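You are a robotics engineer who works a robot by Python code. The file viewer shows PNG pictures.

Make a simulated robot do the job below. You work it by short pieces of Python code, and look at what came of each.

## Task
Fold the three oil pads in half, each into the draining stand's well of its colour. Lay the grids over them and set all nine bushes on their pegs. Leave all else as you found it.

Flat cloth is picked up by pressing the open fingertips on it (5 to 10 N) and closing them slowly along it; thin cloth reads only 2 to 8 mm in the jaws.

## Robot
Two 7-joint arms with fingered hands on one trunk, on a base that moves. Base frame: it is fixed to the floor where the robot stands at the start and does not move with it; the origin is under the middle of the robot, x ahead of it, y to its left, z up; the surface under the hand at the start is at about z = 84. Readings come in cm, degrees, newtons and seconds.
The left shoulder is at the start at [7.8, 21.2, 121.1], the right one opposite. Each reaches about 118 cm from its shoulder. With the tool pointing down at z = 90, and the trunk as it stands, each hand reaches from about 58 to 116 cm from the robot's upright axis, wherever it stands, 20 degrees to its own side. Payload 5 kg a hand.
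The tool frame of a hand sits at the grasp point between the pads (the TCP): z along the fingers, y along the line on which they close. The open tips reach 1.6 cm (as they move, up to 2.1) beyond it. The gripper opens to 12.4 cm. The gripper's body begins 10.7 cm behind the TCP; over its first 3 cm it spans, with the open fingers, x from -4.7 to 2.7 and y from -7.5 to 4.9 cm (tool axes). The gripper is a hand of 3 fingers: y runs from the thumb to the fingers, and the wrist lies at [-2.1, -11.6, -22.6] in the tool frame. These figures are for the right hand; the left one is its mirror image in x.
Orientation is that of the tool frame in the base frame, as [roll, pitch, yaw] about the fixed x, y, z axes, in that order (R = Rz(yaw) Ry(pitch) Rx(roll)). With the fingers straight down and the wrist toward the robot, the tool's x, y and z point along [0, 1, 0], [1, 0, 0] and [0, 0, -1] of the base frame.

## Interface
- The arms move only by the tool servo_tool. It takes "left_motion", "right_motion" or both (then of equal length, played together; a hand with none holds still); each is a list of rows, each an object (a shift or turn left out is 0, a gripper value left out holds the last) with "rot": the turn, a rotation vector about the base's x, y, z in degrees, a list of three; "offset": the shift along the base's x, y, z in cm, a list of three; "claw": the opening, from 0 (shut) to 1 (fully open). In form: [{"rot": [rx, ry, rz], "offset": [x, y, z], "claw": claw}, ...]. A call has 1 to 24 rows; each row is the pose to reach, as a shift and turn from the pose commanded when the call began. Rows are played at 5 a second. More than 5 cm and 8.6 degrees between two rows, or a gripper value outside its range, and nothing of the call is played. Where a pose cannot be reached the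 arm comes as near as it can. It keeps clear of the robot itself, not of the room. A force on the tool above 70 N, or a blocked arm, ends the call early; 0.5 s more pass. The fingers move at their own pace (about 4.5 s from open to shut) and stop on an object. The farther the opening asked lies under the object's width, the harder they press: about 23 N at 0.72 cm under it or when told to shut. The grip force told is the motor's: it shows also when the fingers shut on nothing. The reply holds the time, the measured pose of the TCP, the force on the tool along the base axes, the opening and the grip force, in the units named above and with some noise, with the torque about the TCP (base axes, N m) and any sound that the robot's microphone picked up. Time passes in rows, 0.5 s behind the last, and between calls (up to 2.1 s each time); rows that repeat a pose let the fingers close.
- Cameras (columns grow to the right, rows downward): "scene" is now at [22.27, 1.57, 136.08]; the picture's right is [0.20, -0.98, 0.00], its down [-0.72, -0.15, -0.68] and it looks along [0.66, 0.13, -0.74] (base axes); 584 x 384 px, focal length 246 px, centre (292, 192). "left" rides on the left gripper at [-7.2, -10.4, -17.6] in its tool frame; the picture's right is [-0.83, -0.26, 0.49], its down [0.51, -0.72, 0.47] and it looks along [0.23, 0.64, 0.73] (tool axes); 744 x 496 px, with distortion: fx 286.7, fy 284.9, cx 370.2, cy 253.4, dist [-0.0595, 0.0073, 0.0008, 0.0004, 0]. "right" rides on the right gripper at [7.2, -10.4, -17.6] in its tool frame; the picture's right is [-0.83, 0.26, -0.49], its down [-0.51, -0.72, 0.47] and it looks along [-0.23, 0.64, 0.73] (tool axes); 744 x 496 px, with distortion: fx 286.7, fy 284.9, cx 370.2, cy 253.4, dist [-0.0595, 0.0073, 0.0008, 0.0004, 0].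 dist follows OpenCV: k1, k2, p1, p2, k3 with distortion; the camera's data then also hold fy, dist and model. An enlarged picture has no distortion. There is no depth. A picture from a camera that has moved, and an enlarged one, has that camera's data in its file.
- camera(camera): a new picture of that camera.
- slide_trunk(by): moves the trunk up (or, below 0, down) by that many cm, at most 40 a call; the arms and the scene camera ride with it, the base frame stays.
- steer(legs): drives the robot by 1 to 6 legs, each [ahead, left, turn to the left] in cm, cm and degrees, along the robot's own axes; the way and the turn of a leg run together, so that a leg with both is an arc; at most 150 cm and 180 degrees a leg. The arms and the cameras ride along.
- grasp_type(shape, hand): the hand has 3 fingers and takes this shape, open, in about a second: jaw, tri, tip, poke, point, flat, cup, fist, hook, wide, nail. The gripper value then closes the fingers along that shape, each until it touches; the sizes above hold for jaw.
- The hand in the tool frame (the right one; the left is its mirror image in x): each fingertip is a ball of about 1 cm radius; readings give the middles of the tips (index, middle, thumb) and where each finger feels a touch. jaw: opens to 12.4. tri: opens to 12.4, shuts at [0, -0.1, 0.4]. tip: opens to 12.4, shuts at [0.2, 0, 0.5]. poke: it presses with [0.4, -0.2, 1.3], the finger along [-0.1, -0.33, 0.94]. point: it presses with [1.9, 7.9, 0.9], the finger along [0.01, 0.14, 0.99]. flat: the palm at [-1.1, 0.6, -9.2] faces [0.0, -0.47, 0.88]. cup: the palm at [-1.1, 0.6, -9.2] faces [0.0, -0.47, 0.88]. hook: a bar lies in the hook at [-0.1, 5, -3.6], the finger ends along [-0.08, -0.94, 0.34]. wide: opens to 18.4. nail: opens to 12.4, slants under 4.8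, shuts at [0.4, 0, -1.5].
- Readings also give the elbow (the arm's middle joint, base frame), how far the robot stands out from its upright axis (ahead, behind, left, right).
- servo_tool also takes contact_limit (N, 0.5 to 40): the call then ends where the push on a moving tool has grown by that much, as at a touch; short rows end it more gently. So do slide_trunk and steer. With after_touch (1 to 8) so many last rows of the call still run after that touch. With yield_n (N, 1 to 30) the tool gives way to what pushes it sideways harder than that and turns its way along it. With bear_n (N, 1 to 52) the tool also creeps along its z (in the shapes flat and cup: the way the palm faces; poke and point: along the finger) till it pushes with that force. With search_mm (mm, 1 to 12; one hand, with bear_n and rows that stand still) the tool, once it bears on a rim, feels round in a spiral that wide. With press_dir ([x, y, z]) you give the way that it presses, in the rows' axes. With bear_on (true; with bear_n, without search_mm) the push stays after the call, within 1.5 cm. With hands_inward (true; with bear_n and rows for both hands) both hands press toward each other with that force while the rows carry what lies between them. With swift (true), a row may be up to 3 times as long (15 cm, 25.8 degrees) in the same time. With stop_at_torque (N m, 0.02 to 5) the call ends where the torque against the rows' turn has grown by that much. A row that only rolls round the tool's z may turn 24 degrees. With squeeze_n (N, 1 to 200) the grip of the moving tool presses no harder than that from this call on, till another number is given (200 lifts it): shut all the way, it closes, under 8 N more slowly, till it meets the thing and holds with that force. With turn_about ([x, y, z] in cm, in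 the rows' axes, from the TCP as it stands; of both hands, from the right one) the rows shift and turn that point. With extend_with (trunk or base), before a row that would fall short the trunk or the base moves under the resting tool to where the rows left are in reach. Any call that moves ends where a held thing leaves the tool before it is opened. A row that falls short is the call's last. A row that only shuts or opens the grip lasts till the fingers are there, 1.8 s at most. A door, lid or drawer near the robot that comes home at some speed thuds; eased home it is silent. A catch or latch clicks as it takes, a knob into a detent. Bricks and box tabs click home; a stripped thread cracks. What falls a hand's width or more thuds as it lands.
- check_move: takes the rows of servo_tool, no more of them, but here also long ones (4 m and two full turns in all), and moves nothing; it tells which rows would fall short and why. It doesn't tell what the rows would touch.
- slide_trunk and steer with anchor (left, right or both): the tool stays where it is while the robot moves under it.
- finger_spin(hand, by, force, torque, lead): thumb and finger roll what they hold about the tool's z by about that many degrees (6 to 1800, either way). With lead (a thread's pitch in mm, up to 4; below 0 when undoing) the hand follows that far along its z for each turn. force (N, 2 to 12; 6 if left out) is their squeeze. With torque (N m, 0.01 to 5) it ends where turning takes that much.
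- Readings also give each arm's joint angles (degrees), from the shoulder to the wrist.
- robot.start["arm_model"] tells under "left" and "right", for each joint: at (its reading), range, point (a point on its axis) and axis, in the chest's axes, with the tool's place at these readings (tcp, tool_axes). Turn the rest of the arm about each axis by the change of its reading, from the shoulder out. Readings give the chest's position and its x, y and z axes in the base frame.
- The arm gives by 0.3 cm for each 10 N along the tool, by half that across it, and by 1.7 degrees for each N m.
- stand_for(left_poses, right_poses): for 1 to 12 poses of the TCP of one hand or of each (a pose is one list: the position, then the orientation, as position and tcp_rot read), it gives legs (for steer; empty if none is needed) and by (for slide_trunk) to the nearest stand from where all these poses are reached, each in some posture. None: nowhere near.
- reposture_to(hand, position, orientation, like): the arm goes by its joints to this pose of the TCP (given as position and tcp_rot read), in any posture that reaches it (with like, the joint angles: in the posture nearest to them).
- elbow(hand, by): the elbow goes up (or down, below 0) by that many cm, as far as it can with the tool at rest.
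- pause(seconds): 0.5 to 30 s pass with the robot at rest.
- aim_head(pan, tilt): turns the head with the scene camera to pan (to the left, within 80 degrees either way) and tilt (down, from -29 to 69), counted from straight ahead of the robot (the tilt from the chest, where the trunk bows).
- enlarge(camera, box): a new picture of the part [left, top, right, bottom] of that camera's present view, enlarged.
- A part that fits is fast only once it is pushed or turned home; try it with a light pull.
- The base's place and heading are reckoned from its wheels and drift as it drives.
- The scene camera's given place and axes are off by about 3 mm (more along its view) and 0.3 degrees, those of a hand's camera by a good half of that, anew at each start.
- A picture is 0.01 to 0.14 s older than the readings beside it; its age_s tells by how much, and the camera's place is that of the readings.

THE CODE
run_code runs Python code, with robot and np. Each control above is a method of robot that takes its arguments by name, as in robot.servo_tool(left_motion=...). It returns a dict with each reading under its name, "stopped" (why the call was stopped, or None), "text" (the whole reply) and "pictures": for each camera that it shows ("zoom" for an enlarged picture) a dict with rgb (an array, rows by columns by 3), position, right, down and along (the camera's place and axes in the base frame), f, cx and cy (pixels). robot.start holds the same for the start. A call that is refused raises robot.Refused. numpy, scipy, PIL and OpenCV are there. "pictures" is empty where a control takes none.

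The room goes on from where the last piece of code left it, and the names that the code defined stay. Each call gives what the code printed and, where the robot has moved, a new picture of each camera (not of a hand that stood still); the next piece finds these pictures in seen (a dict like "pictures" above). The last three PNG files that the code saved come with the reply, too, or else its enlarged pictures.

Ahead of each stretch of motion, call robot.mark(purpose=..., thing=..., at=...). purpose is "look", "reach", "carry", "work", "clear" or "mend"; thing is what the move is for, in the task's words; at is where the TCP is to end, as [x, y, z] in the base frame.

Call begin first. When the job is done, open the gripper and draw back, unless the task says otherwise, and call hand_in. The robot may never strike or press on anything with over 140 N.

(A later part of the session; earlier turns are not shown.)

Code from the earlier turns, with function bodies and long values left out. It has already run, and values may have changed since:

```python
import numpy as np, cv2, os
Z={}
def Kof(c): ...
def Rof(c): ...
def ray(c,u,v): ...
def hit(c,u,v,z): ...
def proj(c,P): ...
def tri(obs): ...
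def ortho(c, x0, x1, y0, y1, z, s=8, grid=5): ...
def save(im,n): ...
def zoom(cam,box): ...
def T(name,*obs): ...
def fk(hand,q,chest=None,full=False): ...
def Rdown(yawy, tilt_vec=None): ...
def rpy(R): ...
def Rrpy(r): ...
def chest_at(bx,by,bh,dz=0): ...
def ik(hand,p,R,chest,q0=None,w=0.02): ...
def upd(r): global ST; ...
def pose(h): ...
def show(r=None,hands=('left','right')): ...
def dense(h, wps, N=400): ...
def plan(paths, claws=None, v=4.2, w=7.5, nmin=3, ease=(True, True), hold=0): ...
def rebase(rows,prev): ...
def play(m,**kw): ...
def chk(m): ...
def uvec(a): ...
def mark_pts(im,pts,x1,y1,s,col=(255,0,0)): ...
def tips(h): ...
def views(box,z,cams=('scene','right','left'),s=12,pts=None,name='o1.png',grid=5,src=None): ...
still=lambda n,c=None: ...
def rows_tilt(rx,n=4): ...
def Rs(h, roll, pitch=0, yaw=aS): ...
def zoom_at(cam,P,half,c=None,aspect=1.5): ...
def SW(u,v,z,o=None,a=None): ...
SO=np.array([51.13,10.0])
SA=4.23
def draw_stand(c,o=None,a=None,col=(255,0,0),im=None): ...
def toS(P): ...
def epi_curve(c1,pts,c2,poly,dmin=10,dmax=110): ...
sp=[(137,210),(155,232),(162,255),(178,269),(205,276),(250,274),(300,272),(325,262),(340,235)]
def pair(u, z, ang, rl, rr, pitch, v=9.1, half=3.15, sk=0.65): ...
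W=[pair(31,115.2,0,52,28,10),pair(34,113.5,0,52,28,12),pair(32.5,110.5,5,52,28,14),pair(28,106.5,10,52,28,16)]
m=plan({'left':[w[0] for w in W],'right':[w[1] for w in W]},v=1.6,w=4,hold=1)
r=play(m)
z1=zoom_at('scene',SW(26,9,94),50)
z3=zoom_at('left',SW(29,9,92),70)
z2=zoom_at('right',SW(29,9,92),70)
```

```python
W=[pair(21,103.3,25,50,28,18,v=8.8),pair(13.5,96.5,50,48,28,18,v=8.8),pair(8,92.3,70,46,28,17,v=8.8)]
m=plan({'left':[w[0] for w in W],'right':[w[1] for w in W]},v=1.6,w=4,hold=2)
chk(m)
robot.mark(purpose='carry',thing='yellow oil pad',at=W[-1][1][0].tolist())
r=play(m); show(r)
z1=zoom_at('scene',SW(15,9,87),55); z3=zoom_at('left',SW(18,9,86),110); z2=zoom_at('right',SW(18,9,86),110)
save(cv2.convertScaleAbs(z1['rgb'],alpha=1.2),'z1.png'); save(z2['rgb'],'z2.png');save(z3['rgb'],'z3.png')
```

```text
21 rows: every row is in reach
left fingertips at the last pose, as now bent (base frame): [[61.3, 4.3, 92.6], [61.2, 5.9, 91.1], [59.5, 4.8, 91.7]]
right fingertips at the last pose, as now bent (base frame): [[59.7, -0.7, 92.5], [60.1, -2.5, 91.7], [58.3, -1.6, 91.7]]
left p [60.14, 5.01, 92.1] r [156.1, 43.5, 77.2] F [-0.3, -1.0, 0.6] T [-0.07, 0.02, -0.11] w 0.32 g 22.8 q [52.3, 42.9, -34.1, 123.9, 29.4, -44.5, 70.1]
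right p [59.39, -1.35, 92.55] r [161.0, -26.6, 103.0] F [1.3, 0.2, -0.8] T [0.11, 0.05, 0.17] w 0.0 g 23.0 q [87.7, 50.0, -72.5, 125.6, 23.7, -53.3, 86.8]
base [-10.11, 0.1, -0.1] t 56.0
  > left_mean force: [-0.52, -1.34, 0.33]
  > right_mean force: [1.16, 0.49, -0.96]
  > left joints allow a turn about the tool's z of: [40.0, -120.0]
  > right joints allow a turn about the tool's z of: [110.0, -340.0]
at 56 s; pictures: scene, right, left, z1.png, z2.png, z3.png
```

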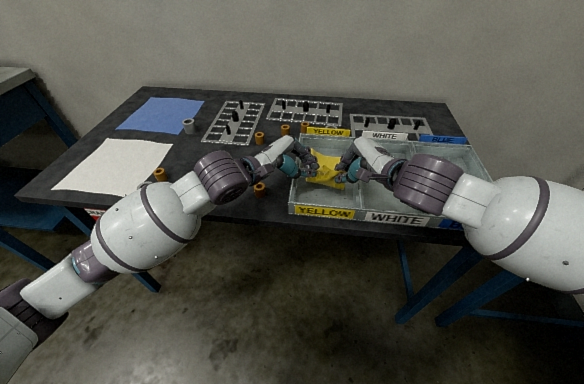

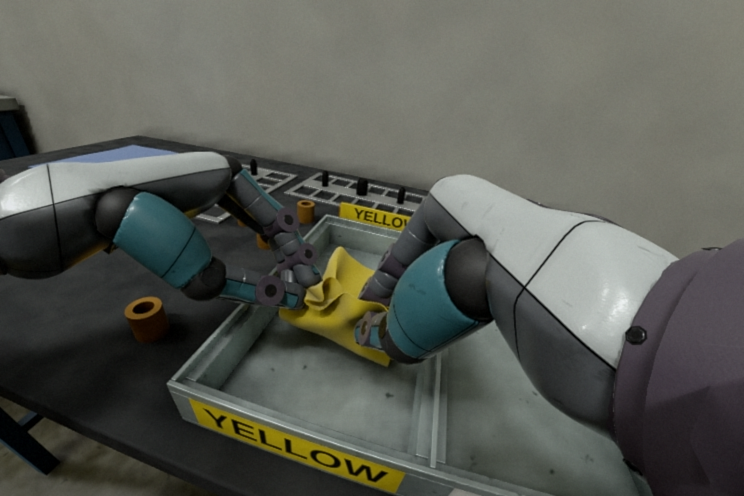

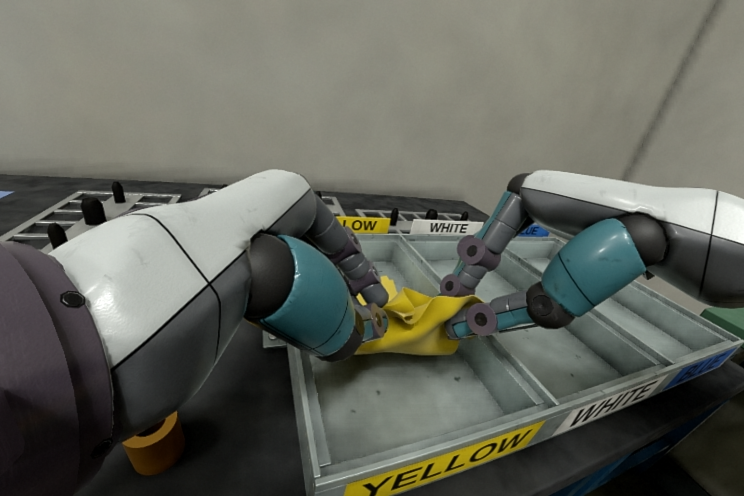

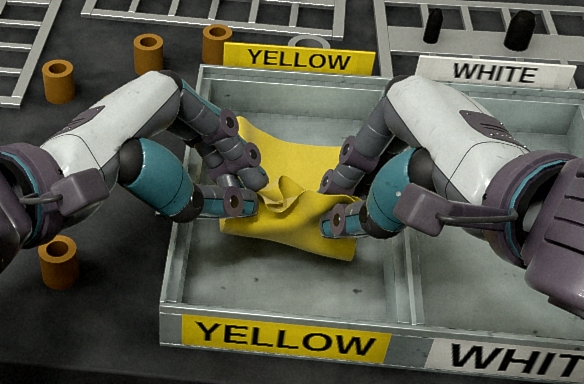

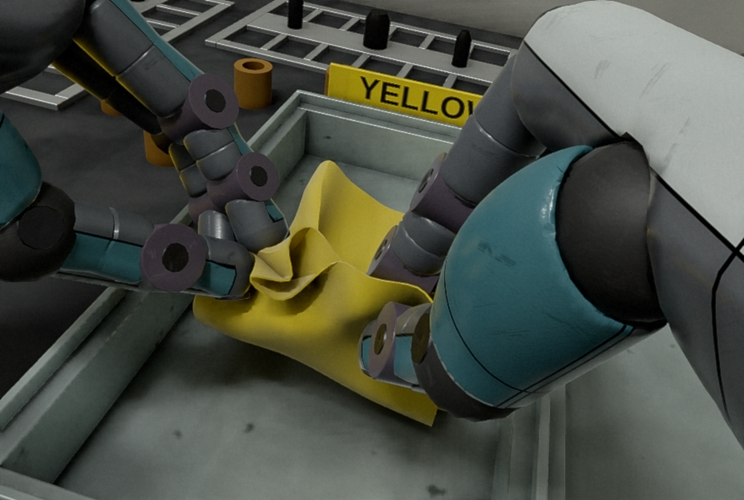

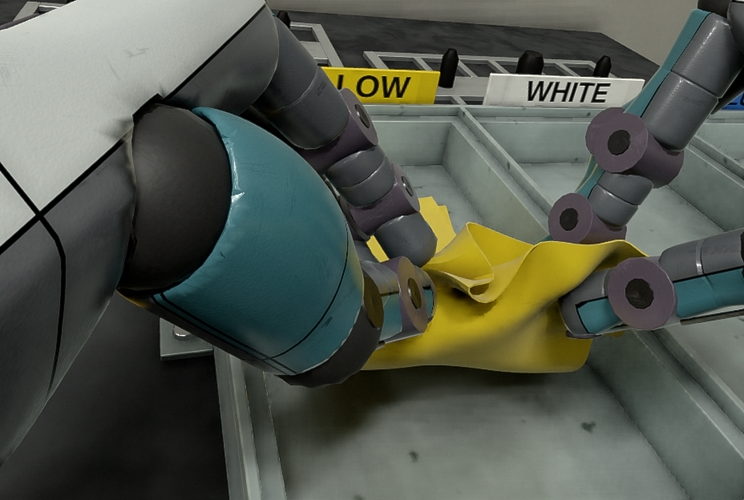

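```python
Z['y1'],Z['y2'],Z['y3']=z1,z2,z3
print('far fold tip',toS(T('ft',('y1',240,118),('y2',329,160))))
for uv in [(300,143),(345,153)]: print(toS(hit(z1,*uv,84.8)))
for uv in [(432,198),(447,207)]: print('L',toS(hit(z3,*uv,84.6)))
for uv in [(365,190),(403,213)]: print('R',toS(hit(z2,*uv,84.8)))
print('belly corner',toS(T('bc',('y1',352,261),('y2',433,425))))
def toTool(h,P):
    p,R=pose(h); return R.T@(P-p)
print('L thumb dip',toTool('left',T('a',('y1',234,201),('y2',175,257),('y3',414,292))))
print('R thumb dip',toTool('right',T('a',('y1',338,218),('y2',383,337),('y3',637,293))))
print('L index dip',toTool('left',T('a',('y1',251,154),('y2',258,177),('y3',407,189))))
print('L index pip',toTool('left',T('a',('y1',230,123),('y2',215,100),('y3',362,113))))
print('R index dip',toTool('right',T('a',('y3',569,219),('y2',381,252))))
print('R index pip',toTool('right',T('a',('y1',348,150),('y3',619,141),('y2',430,180))))
print('L thumb mcp',toTool('left',T('a',('y1',191,208),('y2',45,226),('y3',372,298))))
```

```text
ft [77.04  8.05 86.03] [0.08 0.08]
far fold tip [25.69  3.86 86.03]
[24.36  9.66 84.8 ]
[23.42 13.81 84.8 ]
L [24.42 15.21 84.6 ]
L [23.32 15.83 84.6 ]
R [24.94  6.62 84.8 ]
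R [23.46  9.54 84.8 ]
bc [60.06 -3.42 86.55] [0.18 0.18]
belly corner [ 7.92 14.04 86.55]
a [57.09  5.68 94.11] [0.35 0.26 0.23]
L thumb dip [-1.39 -2.27 -2.58]
a [56.54 -1.56 94.25] [0.24 0.24 0.07]
R thumb dip [ 1.15 -2.24 -2.18]
a [61.14  4.99 95.08] [0.47 0.31 0.24]
L index dip [-1.91  1.83 -1.71]
a [61.46  6.8  97.54] [0.36 0.27 0.25]
L index pip [-2.27  2.98 -4.53]
a [59.41 -0.62 94.88] [0.18 0.18]
R index dip [ 1.67  0.75 -1.61]
a [59.69 -1.54 97.83] [0.24 0.13 0.25]
R index pip [ 2.14  1.81 -4.49]
a [54.43  8.04 96.09] [0.75 0.29 0.53]
L thumb mcp [-1.53 -4.06 -6.24]
at 56 s; pictures: none, as the robot has not moved
```

```python
W=[pair(15,98.5,30,48,28,16,v=8.8),pair(22,104.3,10,50,28,14,v=8.8),pair(27.8,107.2,0,50,28,12,v=8.8,sk=0.5)]
m=plan({'left':[w[0] for w in W],'right':[w[1] for w in W]},v=2.0,w=4,hold=2)
robot.mark(purpose='mend',thing='yellow oil pad',at=W[-1][1][0].tolist())
r=play(m); show(r)
z1=zoom_at('scene',SW(26,9,90),36); z3=zoom_at('left',SW(27,9,87),70); z2=zoom_at('right',SW(27,9,87),70)
save(cv2.convertScaleAbs(z1['rgb'],alpha=1.2),'z1.png'); save(z2['rgb'],'z2.png');save(z3['rgb'],'z3.png')
```

```text
left p [79.25, 6.38, 106.63] r [161.4, 48.6, 80.1] F [0.1, -1.4, 0.5] T [-0.07, -0.03, -0.04] w 0.32 g 22.7 q [81.1, 35.7, -38.1, 97.1, 56.3, -49.0, 57.1]
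right p [79.78, 0.1, 107.66] r [166.5, -27.1, 100.7] F [-0.2, 0.1, -1.2] T [0.13, -0.07, 0.08] w 0.0 g 22.2 q [109.0, 36.3, -71.7, 93.4, 57.5, -51.9, 63.2]
base [-10.11, 0.1, -0.1] t 59.9
  > left_mean force: [0.15, -1.37, 0.55]
  > right_mean force: [0.03, 0.22, -1.26]
  > left joints allow a turn about the tool's z of: [190.0, -140.0]
  > right joints allow a turn about the tool's z of: [140.0, -190.0]
at 60 s; pictures: scene, right, left, z1.png, z2.png, z3.png
```

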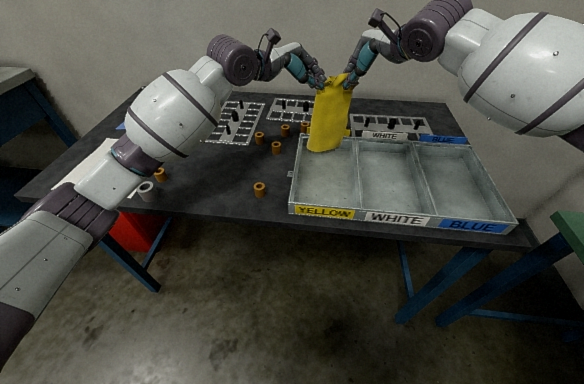

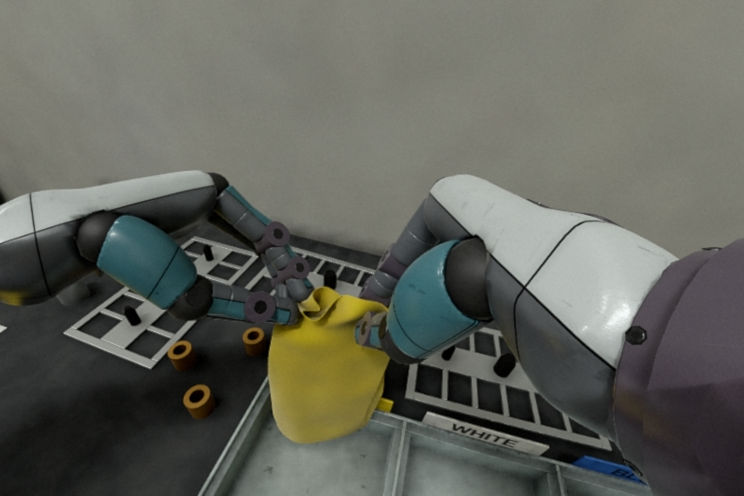

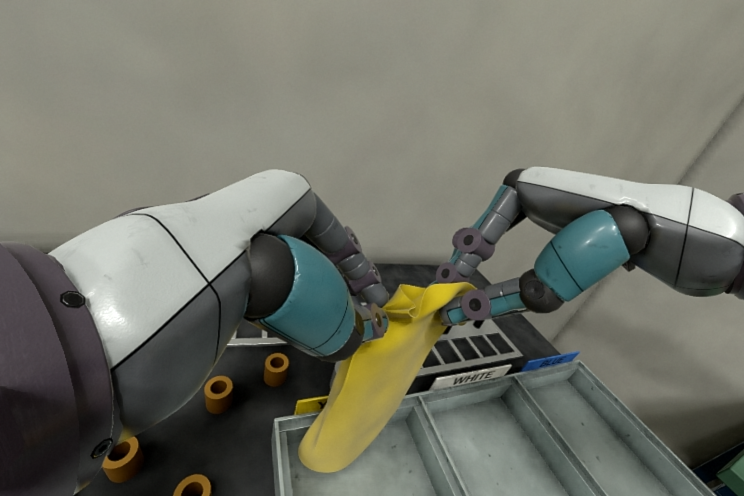

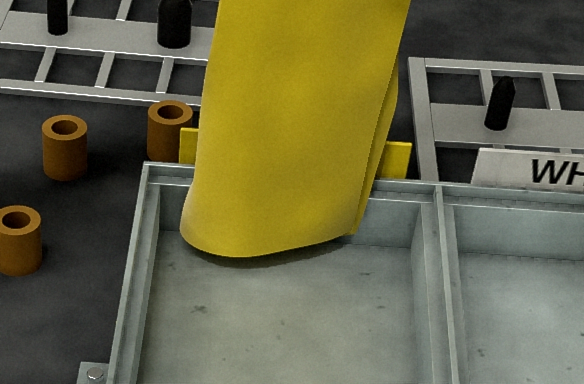

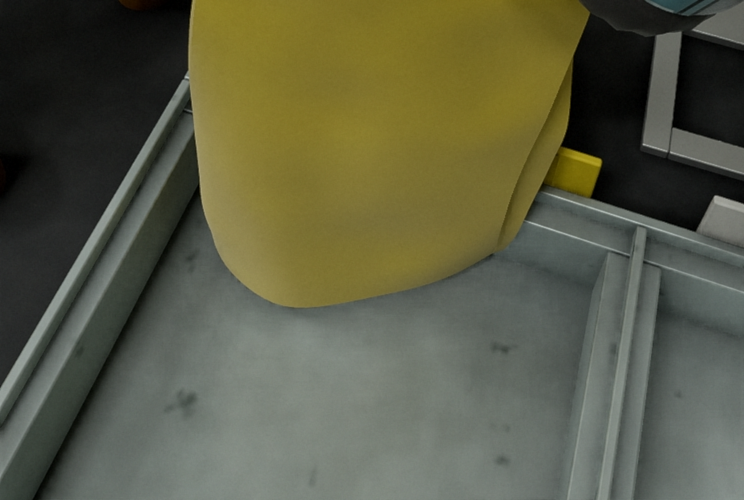

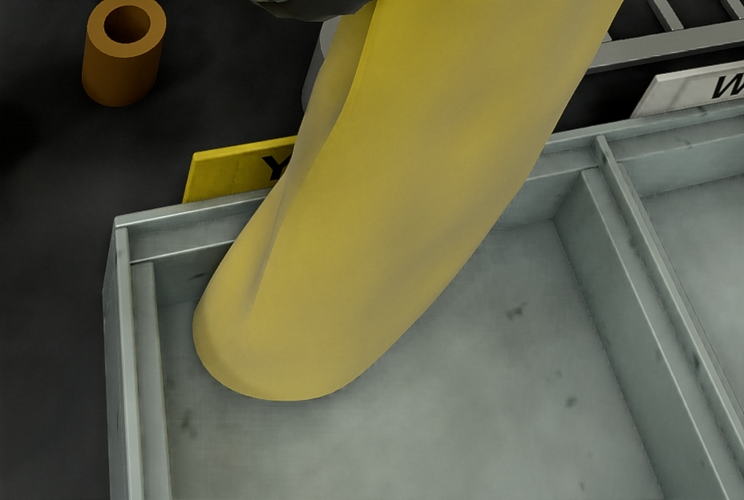

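```python
W=[pair(26.9,105.3,3,50,28,12,v=9.3,sk=0.5),pair(24,102.8,10,48,28,13,v=9.3,sk=0.5),pair(19,98.6,20,44,28,14,v=9.1,sk=0.5),pair(13,93.4,35,37,28,14,v=8.9,sk=0.5),pair(8.8,89.8,55,31,28,12,v=8.7,sk=0.5)]
m=plan({'left':[w[0] for w in W],'right':[w[1] for w in W]},v=1.5,w=4,hold=1)
chk(m)
robot.mark(purpose='carry',thing='yellow oil pad',at=W[-1][1][0].tolist())
r=play(m); show(r)
z1=zoom_at('scene',SW(15,9,87),48); z3=zoom_at('left',SW(14,9,86),110); z2=zoom_at('right',SW(14,9,86),110)
save(cv2.convertScaleAbs(z1['rgb'],alpha=1.2),'z1.png'); save(z2['rgb'],'z2.png');save(z3['rgb'],'z3.png')
```

```text
21 rows: every row is in reach
left fingertips at the last pose, as now bent (base frame): [[61.9, 4.5, 89.8], [61.6, 6.4, 88.7], [60.1, 5.0, 89.2]]
right fingertips at the last pose, as now bent (base frame): [[60.6, -0.5, 90.0], [60.9, -2.3, 89.2], [59.2, -1.4, 89.4]]
left p [60.68, 5.08, 89.57] r [166.1, 30.4, 87.1] F [-0.3, -3.1, 1.2] T [-0.17, 0.03, -0.14] w 0.32 g 22.9 q [61.6, 42.0, -42.6, 123.9, 25.5, -62.4, 71.9]
right p [60.32, -1.21, 90.13] r [166.2, -27.5, 100.3] F [1.0, 2.5, -1.8] T [0.09, -0.03, 0.06] w 0.0 g 22.9 q [88.6, 48.8, -73.9, 122.1, 28.6, -52.7, 85.6]
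base [-10.11, 0.1, -0.1] t 64.7
  > left joints allow a turn about the tool's z of: [50.0, -100.0]
  > right joints allow a turn about the tool's z of: [110.0, -350.0]
at 65 s; pictures: scene, right, left, z1.png, z2.png, z3.png
```

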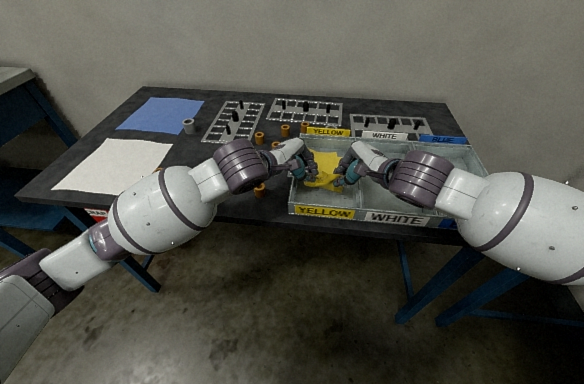

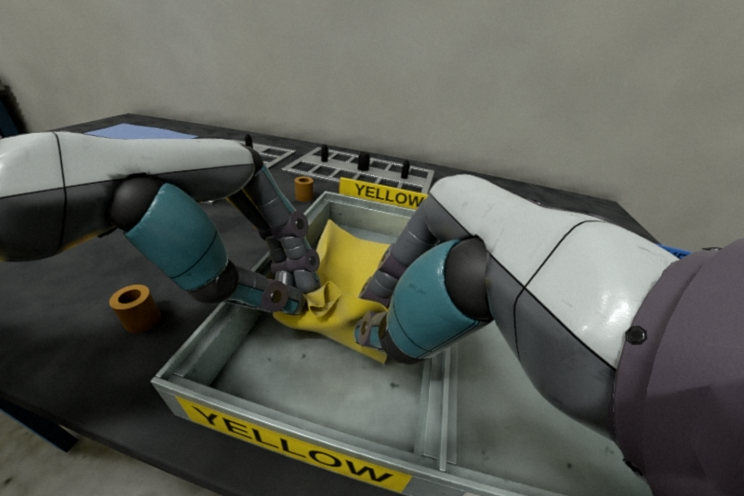

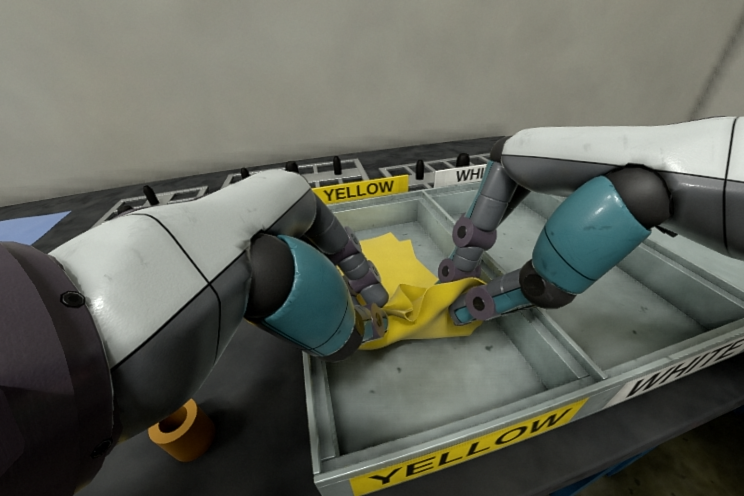

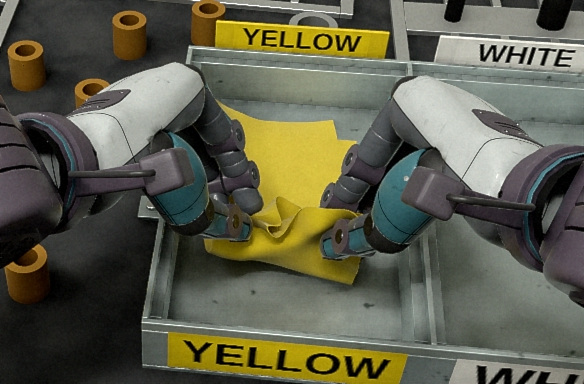

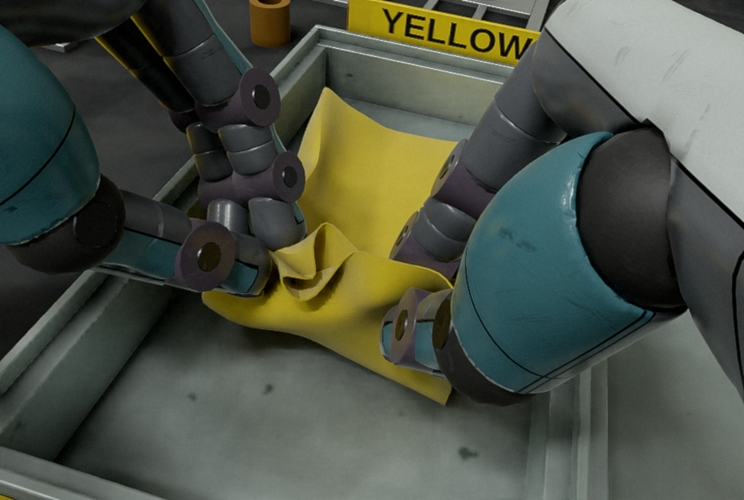

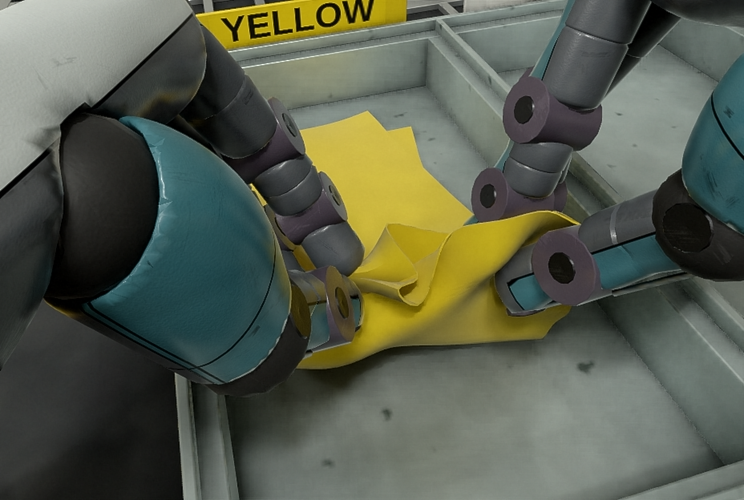

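```python
for uv in [(367,111),(412,127),(305,130)]: print('L',toS(hit(z3,*uv,84.6)))
for uv in [(333,120),(360,140),(270,121)]: print('S',toS(hit(z1,*uv,84.6)))
print(toS(tri([(z1,220,100),(z2,327,87)])[0]))
W=[pair(4.9,88.3,70,31,28,10,v=8.8,sk=0.5,half=3.0)]
m=plan({'left':[w[0] for w in W],'right':[w[1] for w in W]},v=1.0,w=4)
robot.mark(purpose='carry',thing='yellow oil pad',at=W[-1][1][0].tolist())
r=play(m,contact_limit=8); show(r)
z1=zoom_at('scene',SW(15,9,87),48); z3=zoom_at('left',SW(10,9,86),110); z2=zoom_at('right',SW(10,9,86),110)
save(cv2.convertScaleAbs(z1['rgb'],alpha=1.2),'z1.png'); save(z2['rgb'],'z2.png');save(z3['rgb'],'z3.png')
```

```text
L [26.85 12.99 84.6 ]
L [24.25 15.01 84.6 ]
L [26.03  8.76 84.6 ]
S [27.  12.1 84.6]
S [24.66 14.29 84.6 ]
S [26.22  6.91 84.6 ]
[24.86  2.67 87.18]
left p [56.97, 4.69, 88.11] r [168.6, 30.2, 88.4] F [-0.2, -2.2, 0.8] T [-0.09, 0.0, -0.06] w 0.32 g 23.1 q [58.5, 42.8, -42.7, 127.6, 24.4, -64.8, 73.6]
right p [56.47, -1.47, 88.48] r [168.6, -27.4, 99.6] F [1.0, 1.0, -1.2] T [0.13, 0.01, 0.12] w 0.0 g 23.2 q [86.5, 50.5, -74.7, 126.0, 27.5, -54.2, 87.1]
base [-10.11, 0.1, -0.1] t 66.9
  > left joints allow a turn about the tool's z of: [50.0, -60.0]
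  > right joints allow a turn about the tool's z of: [100.0, -50.0]
at 67 s; pictures: scene, right, left, z1.png, z2.png, z3.png
```

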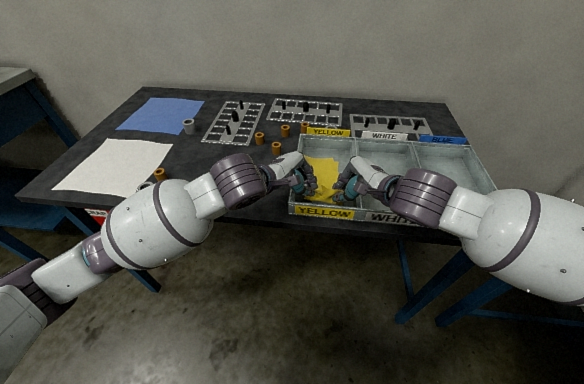

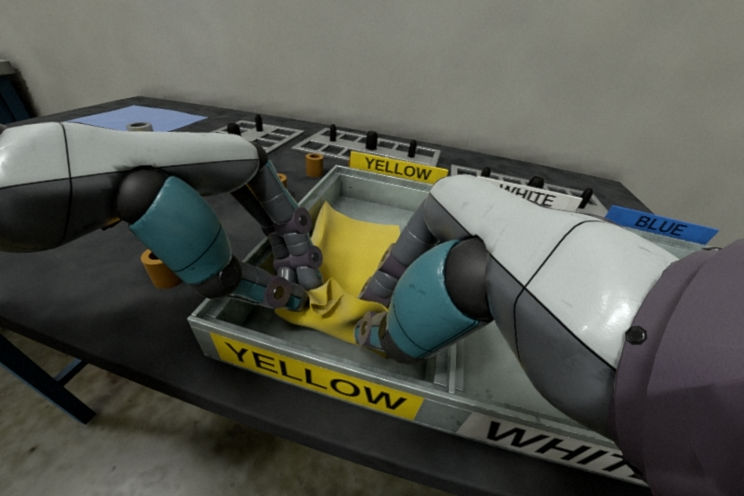

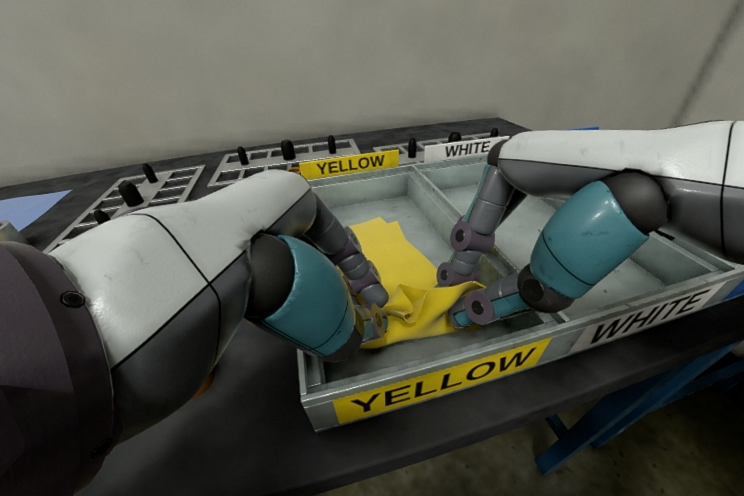

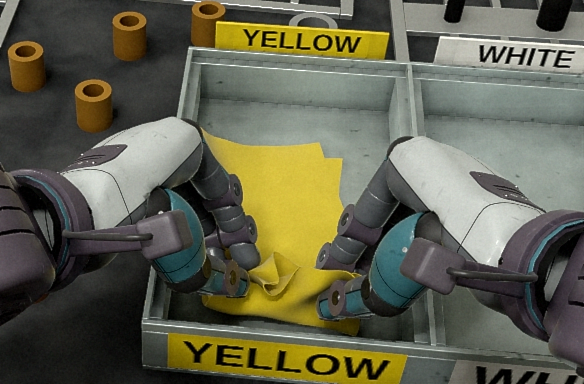

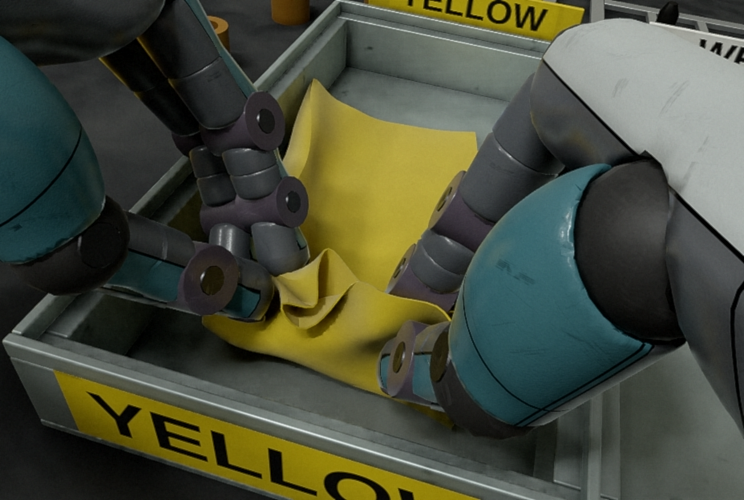

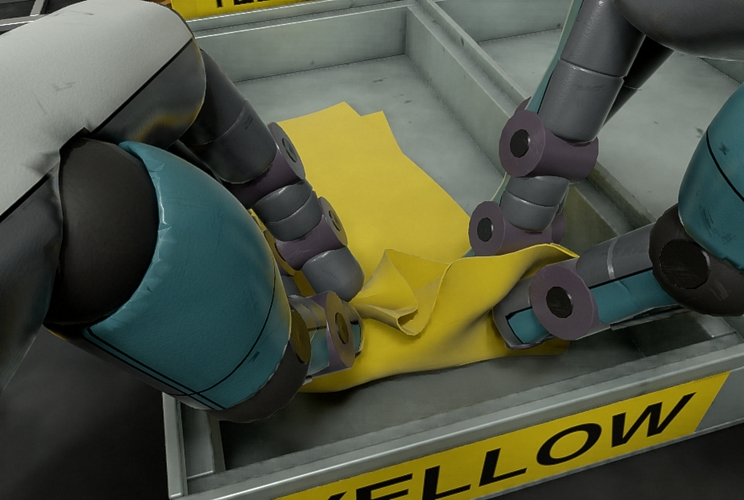

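```python
W=[pair(8.1,87.7,75,31,28,17,v=9.0,sk=0.4,half=3.0)]
m=plan({'left':[w[0] for w in W],'right':[w[1] for w in W]},v=0.8,w=4)
robot.mark(purpose='carry',thing='yellow oil pad',at=W[-1][1][0].tolist())
r=play(m,contact_limit=8); show(r)
z1=zoom_at('scene',SW(15,9,87),48); z3=zoom_at('left',SW(12,9,86),110); z2=zoom_at('right',SW(12,9,86),110)
save(cv2.convertScaleAbs(z1['rgb'],alpha=1.2),'z1.png'); save(z2['rgb'],'z2.png');save(z3['rgb'],'z3.png')
```

```text
left p [60.07, 4.66, 87.6] r [160.3, 29.4, 84.3] F [-0.4, -1.0, 0.3] T [-0.09, -0.04, -0.04] w 0.32 g 22.5 q [57.5, 41.8, -43.3, 124.6, 16.9, -57.9, 72.9]
right p [59.71, -1.33, 87.83] r [161.3, -26.8, 102.9] F [0.5, -0.3, -0.6] T [0.14, -0.01, 0.15] w 0.0 g 23.6 q [83.6, 49.3, -73.3, 122.8, 19.0, -49.8, 87.5]
base [-10.11, 0.1, -0.1] t 69.0
  > left joints allow a turn about the tool's z of: [50.0, -70.0]
  > right joints allow a turn about the tool's z of: [110.0, -330.0]
at 69 s; pictures: scene, right, left, z1.png, z2.png, z3.png
```

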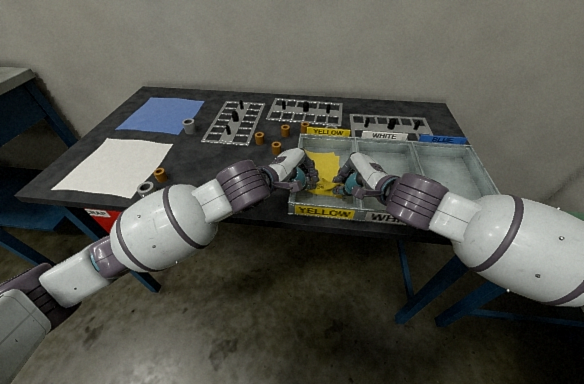

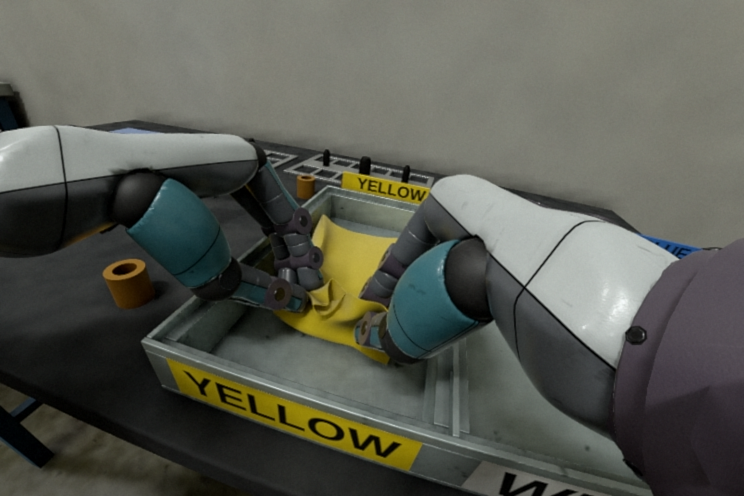

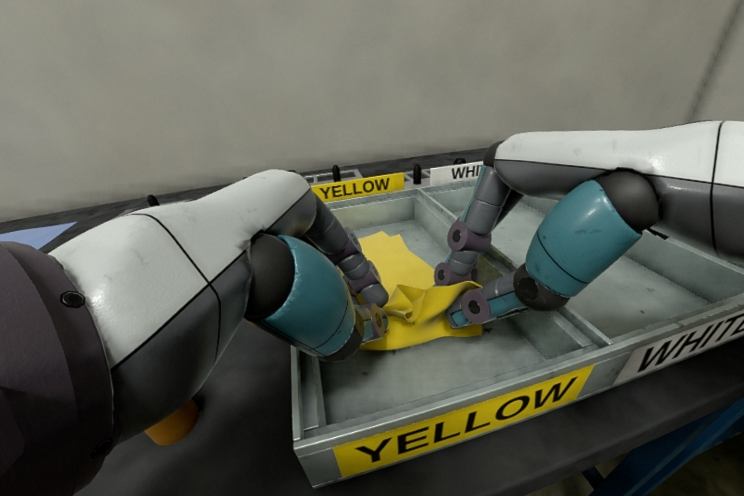

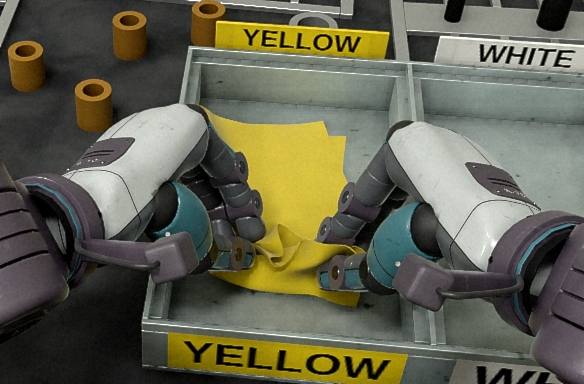

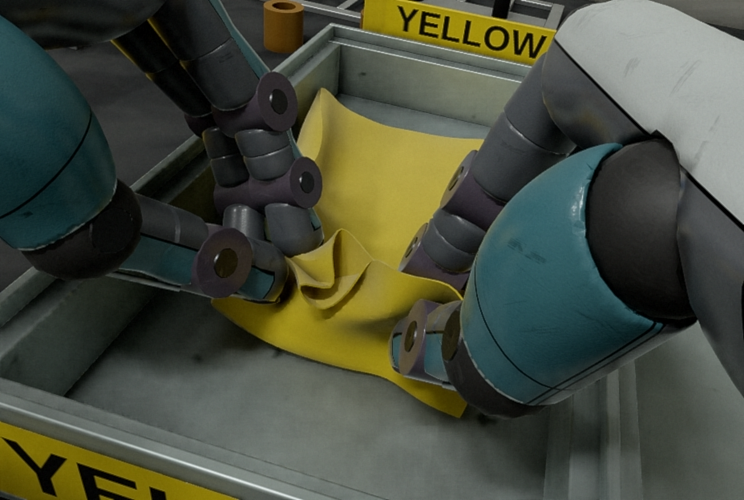

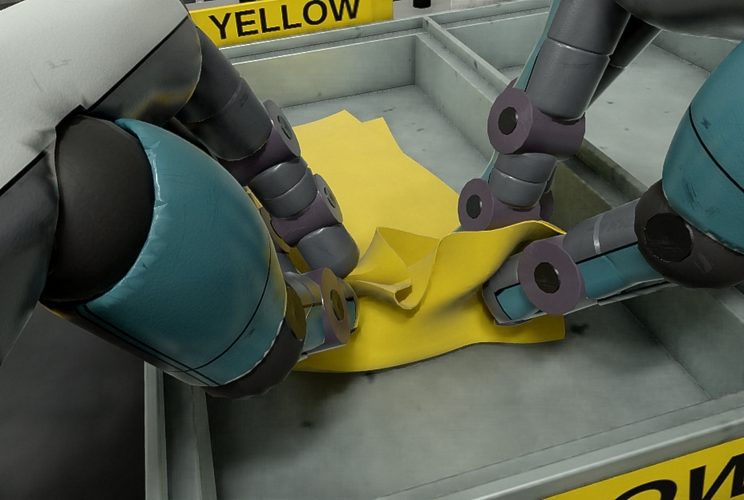

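```python
pl,Rl=pose('left'); pr,Rr=pose('right')
robot.mark(purpose='clear',thing='yellow oil pad',at=(pr+[-2,-7,12]).tolist())
r=upd(robot.servo_tool(left_motion=[{'claw':0.3,'offset':[0.3,0,0.1]}]*2+[{'claw':0.3,'offset':[0.3,0,0.3]}]*4,right_motion=[{'claw':0.3,'offset':[0,0,0.1]}]*2+[{'claw':0.3,'offset':[0,0,0.3]}]*4)); show(r)
pl,Rl=pose('left'); pr,Rr=pose('right')
m=plan({'left':[(pl+[-0.8,1.6,4.5],Rl),(pl+[-2,8,13],Rl)],'right':[(pr+[-0.8,-1.6,4.5],Rr),(pr+[-2,-7,13],Rr)]},v=2.2)
r=play(m); show(r)
z1=zoom_at('scene',SW(15,9,86),44)
save(cv2.convertScaleAbs(z1['rgb'],alpha=1.2),'z1.png')
```

```text
left p [60.36, 4.6, 87.9] r [160.3, 29.4, 84.4] F [-0.1, 0.0, -0.4] T [-0.04, -0.06, 0.0] w 3.74 g 0.1 q [57.9, 41.6, -43.2, 124.4, 17.2, -58.1, 72.7]
right p [59.73, -1.41, 88.07] r [161.2, -26.8, 103.0] F [0.3, -1.2, -0.4] T [0.13, -0.02, 0.15] w 3.85 g 0.0 q [83.7, 49.4, -73.2, 122.9, 19.3, -49.8, 87.4]
base [-10.11, 0.1, -0.1] t 70.3
  > left_mean force: [-0.05, 0.04, -0.33]
  > right_mean force: [0.32, -1.29, -0.47]
  > left joints allow a turn about the tool's z of: [50.0, -70.0]
  > right joints allow a turn about the tool's z of: [110.0, -330.0]
left p [58.24, 12.68, 100.92] r [160.3, 29.4, 84.4] F [0.1, 0.6, -0.6] T [-0.11, -0.07, -0.08] w 3.74 g 0.1 q [64.4, 53.6, -34.4, 132.5, 35.8, -63.1, 71.5]
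right p [57.62, -8.4, 101.07] r [161.2, -26.8, 103.0] F [0.0, -1.1, -0.5] T [0.14, -0.06, 0.11] w 3.88 g 0.1 q [94.8, 60.8, -69.5, 131.0, 38.2, -51.4, 81.8]
base [-10.11, 0.1, -0.1] t 72.6
  > left joints allow a turn about the tool's z of: [40.0, -100.0]
  > right joints allow a turn about the tool's z of: [110.0, -30.0]
at 73 s; pictures: scene, right, left, z1.png
```

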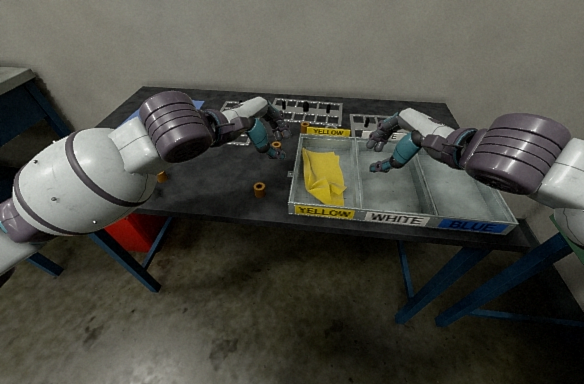

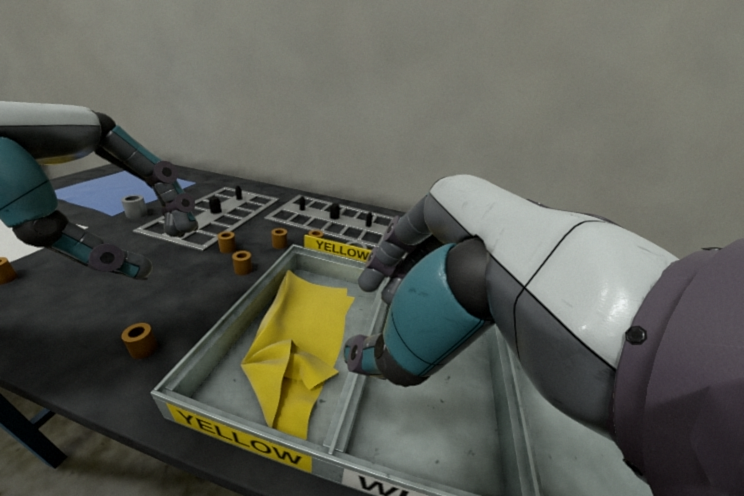

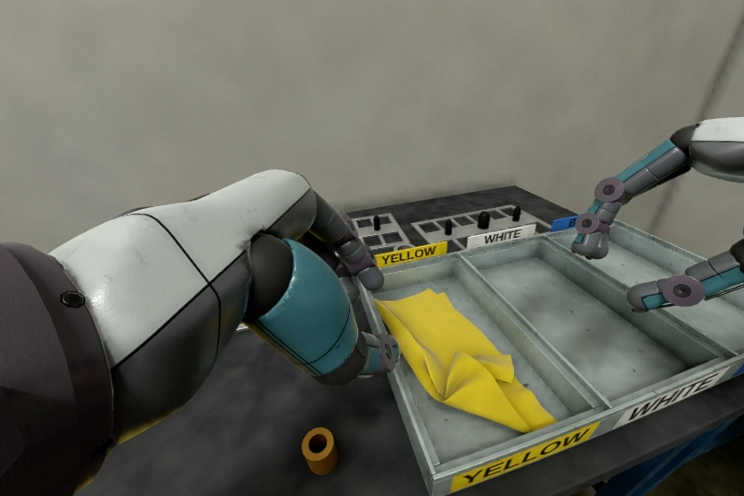

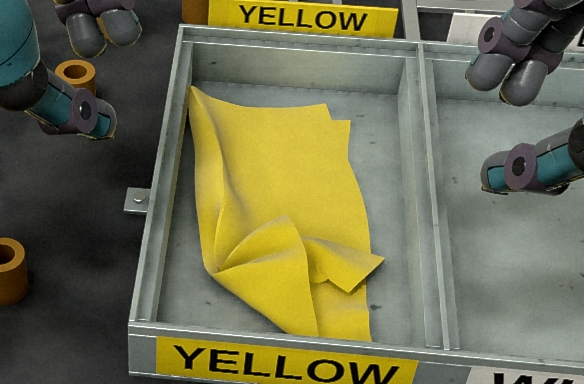

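```python
z3=zoom_at('left',SW(11,9,85),85); z2=zoom_at('right',SW(11,9,85),95)
save(cv2.convertScaleAbs(z2['rgb'],alpha=1.15),'z2.png');save(z3['rgb'],'z3.png')
def orthoS(c,u0,u1,v0,v1,z,s=18,o=None,a=None,grid=5):
    us=u1-(np.arange(int((u1-u0)*s))+0.5)/s; vs=v0+(np.arange(int((v1-v0)*s))+0.5)/s
    U,V=np.meshgrid(us,vs,indexing='ij'); o=SO if o is None else o; a=SA if a is None else a
    P=np.array([o[0],o[1],z])+U.reshape(-1,1)*uvec(a)+V.reshape(-1,1)*uvec(a-90)
    uv=proj(c,P).astype(np.float32)
    im=cv2.remap(np.ascontiguousarray(c['rgb']),uv[:,0].reshape(U.shape),uv[:,1].reshape(U.shape),cv2.INTER_CUBIC)
    if grid:
        ov=im.copy()
        for x in np.arange(np.ceil(u0/grid)*grid,u1,grid): r_=int((u1-x)*s); cv2.line(ov,(0,r_),(im.shape[1],r_),(0,255,255),1)
        for y in np.arange(np.ceil(v0/grid)*grid,v1,grid): r_=int((y-v0)*s); cv2.line(ov,(r_,0),(r_,im.shape[0]),(0,255,255),1)
        im=cv2.addWeighted(im,0.75,ov,0.25,0)
        for x in np.arange(np.ceil(u0/grid)*grid,u1,grid): cv2.putText(im,'%g'%x,(1,int((u1-x)*s)-1),0,0.35,(255,0,0),1)
        for y in np.arange(np.ceil(v0/grid)*grid,v1,grid): cv2.putText(im,'%g'%y,(int((y-v0)*s)+1,10),0,0.35,(255,0,0),1)
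    return im
save(np.hstack([orthoS(c,-2,31,-2,20,84.8) for c in (z1,z2,z3)]),'o1.png')
Z['y1'],Z['y2'],Z['y3']=z1,z2,z3
```

```text
at 73 s; pictures: z2.png, z3.png, o1.png
```

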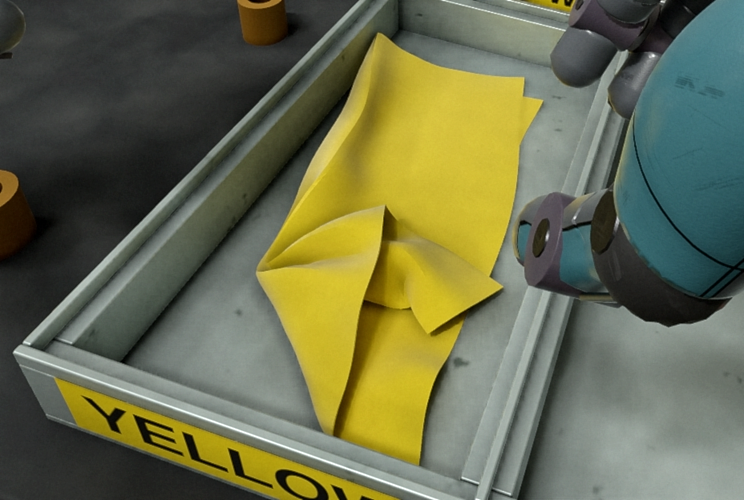

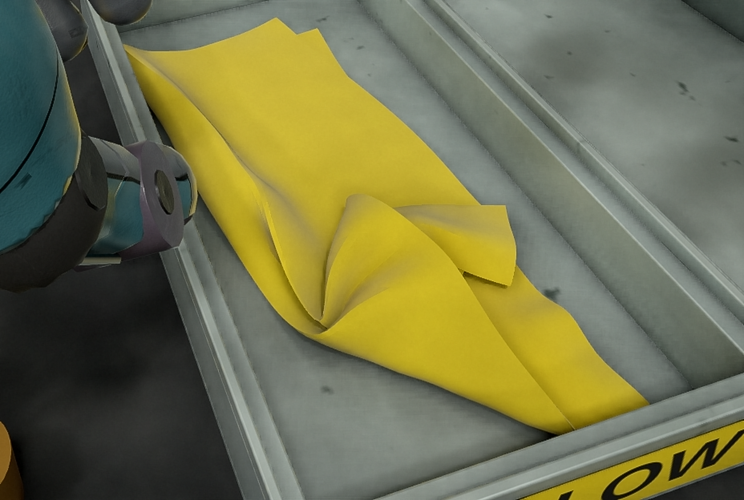

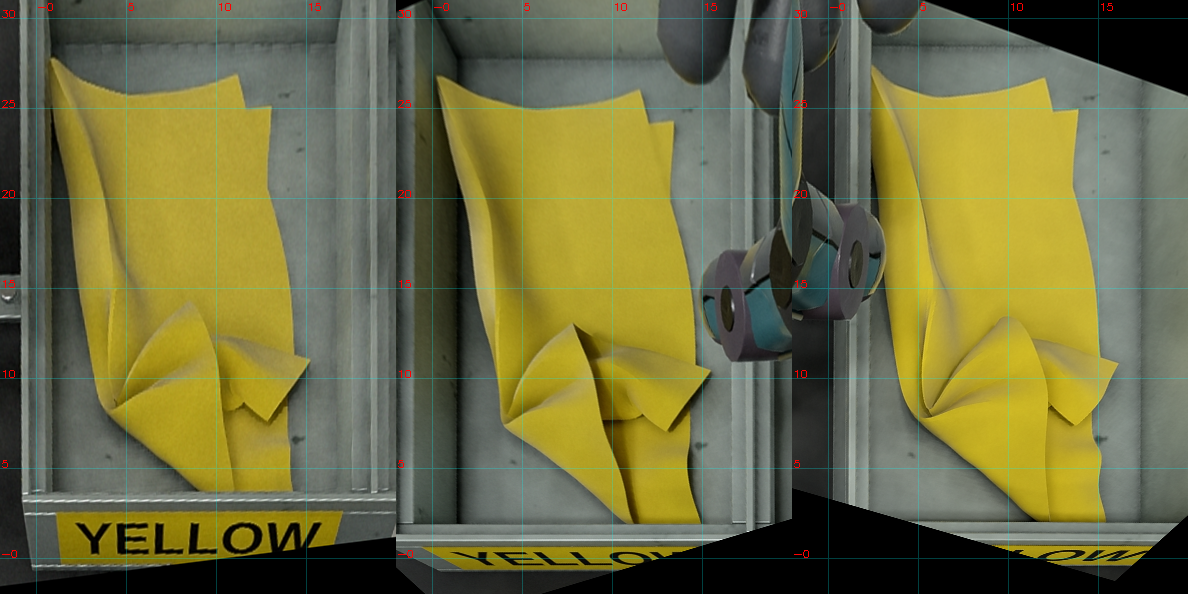

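```python
def TS(name,*obs):
    P,r=tri([(Z[k],u,v) for k,u,v in obs]); print(name,'stand',toS(P),r); return P
TS('cone tip',('y1',288,217),('y2',385,206),('y3',356,195))
TS('vertex',('y1',214,273),('y2',259,271),('y3',322,330))
TS('corner 1',('y1',384,258),('y2',503,288),('y3',506,205))
TS('corner 2',('y1',350,294),('y2',429,334),('y3',511,286))
TS('far fold',('y1',191,87),('y2',379,33),('y3',125,46))
TS('far corner a',('y1',326,104),('y2',524,78),('y3',277,18))
TS('far corner b',('y1',350,120),('y2',542,99),('y3',318,29))
epi_curve(z2,[(383,230),(378,260),(366,290),(357,320),(353,360),(342,400),(333,432)],z3,[(356,195),(380,198),(410,222),(440,247),(465,275),(490,320),(520,365),(550,400),(575,428)],dmax=60)
za=zoom_at('right',SW(9,10,86),42); zb=zoom_at('left',SW(9,10,86),42); zc=zoom_at('scene',SW(9,10,86),22)
save(cv2.convertScaleAbs(za['rgb'],alpha=1.25),'z1.png'); save(cv2.convertScaleAbs(zb['rgb'],alpha=1.1),'z2.png'); save(cv2.convertScaleAbs(zc['rgb'],alpha=1.3),'z3.png')
```

```text
cone tip stand [11.41  8.77 87.26] [0.13 0.23 0.18]
vertex stand [ 6.79  4.69 86.37] [0.44 0.27 0.36]
corner 1 stand [10.09 15.41 85.6 ] [0.36 0.32 0.23]
corner 2 stand [ 6.76 13.13 85.59] [0.26 0.2  0.2 ]
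far fold stand [24.26  1.61 87.18] [0.51 0.31 0.33]
far corner a stand [25.65 11.51 85.43] [0.37 0.36 0.2 ]
far corner b stand [23.88 13.28 85.54] [0.37 0.32 0.17]
(383, 230) [61.    0.88 88.18] stand [ 9.17  9.82 88.18] 0.2
(378, 260) [59.56  0.25 88.13] stand [ 7.68 10.34 88.13] 0.2
(366, 290) [58.14 -0.03 88.01] stand [ 6.25 10.52 88.01] 0.2
(357, 320) [57.1  -0.23 87.46] stand [ 5.2  10.64 87.46] 0.3
(353, 360) [55.97 -0.72 86.59] stand [ 4.04 11.05 86.59] 0.3
(342, 400) [54.55 -1.13 86.31] stand [ 2.59 11.36 86.31] 0.2
(333, 432) [53.48 -1.44 86.13] stand [ 1.5  11.59 86.13] 3.8
at 73 s; pictures: z1.png, z2.png, z3.png
```

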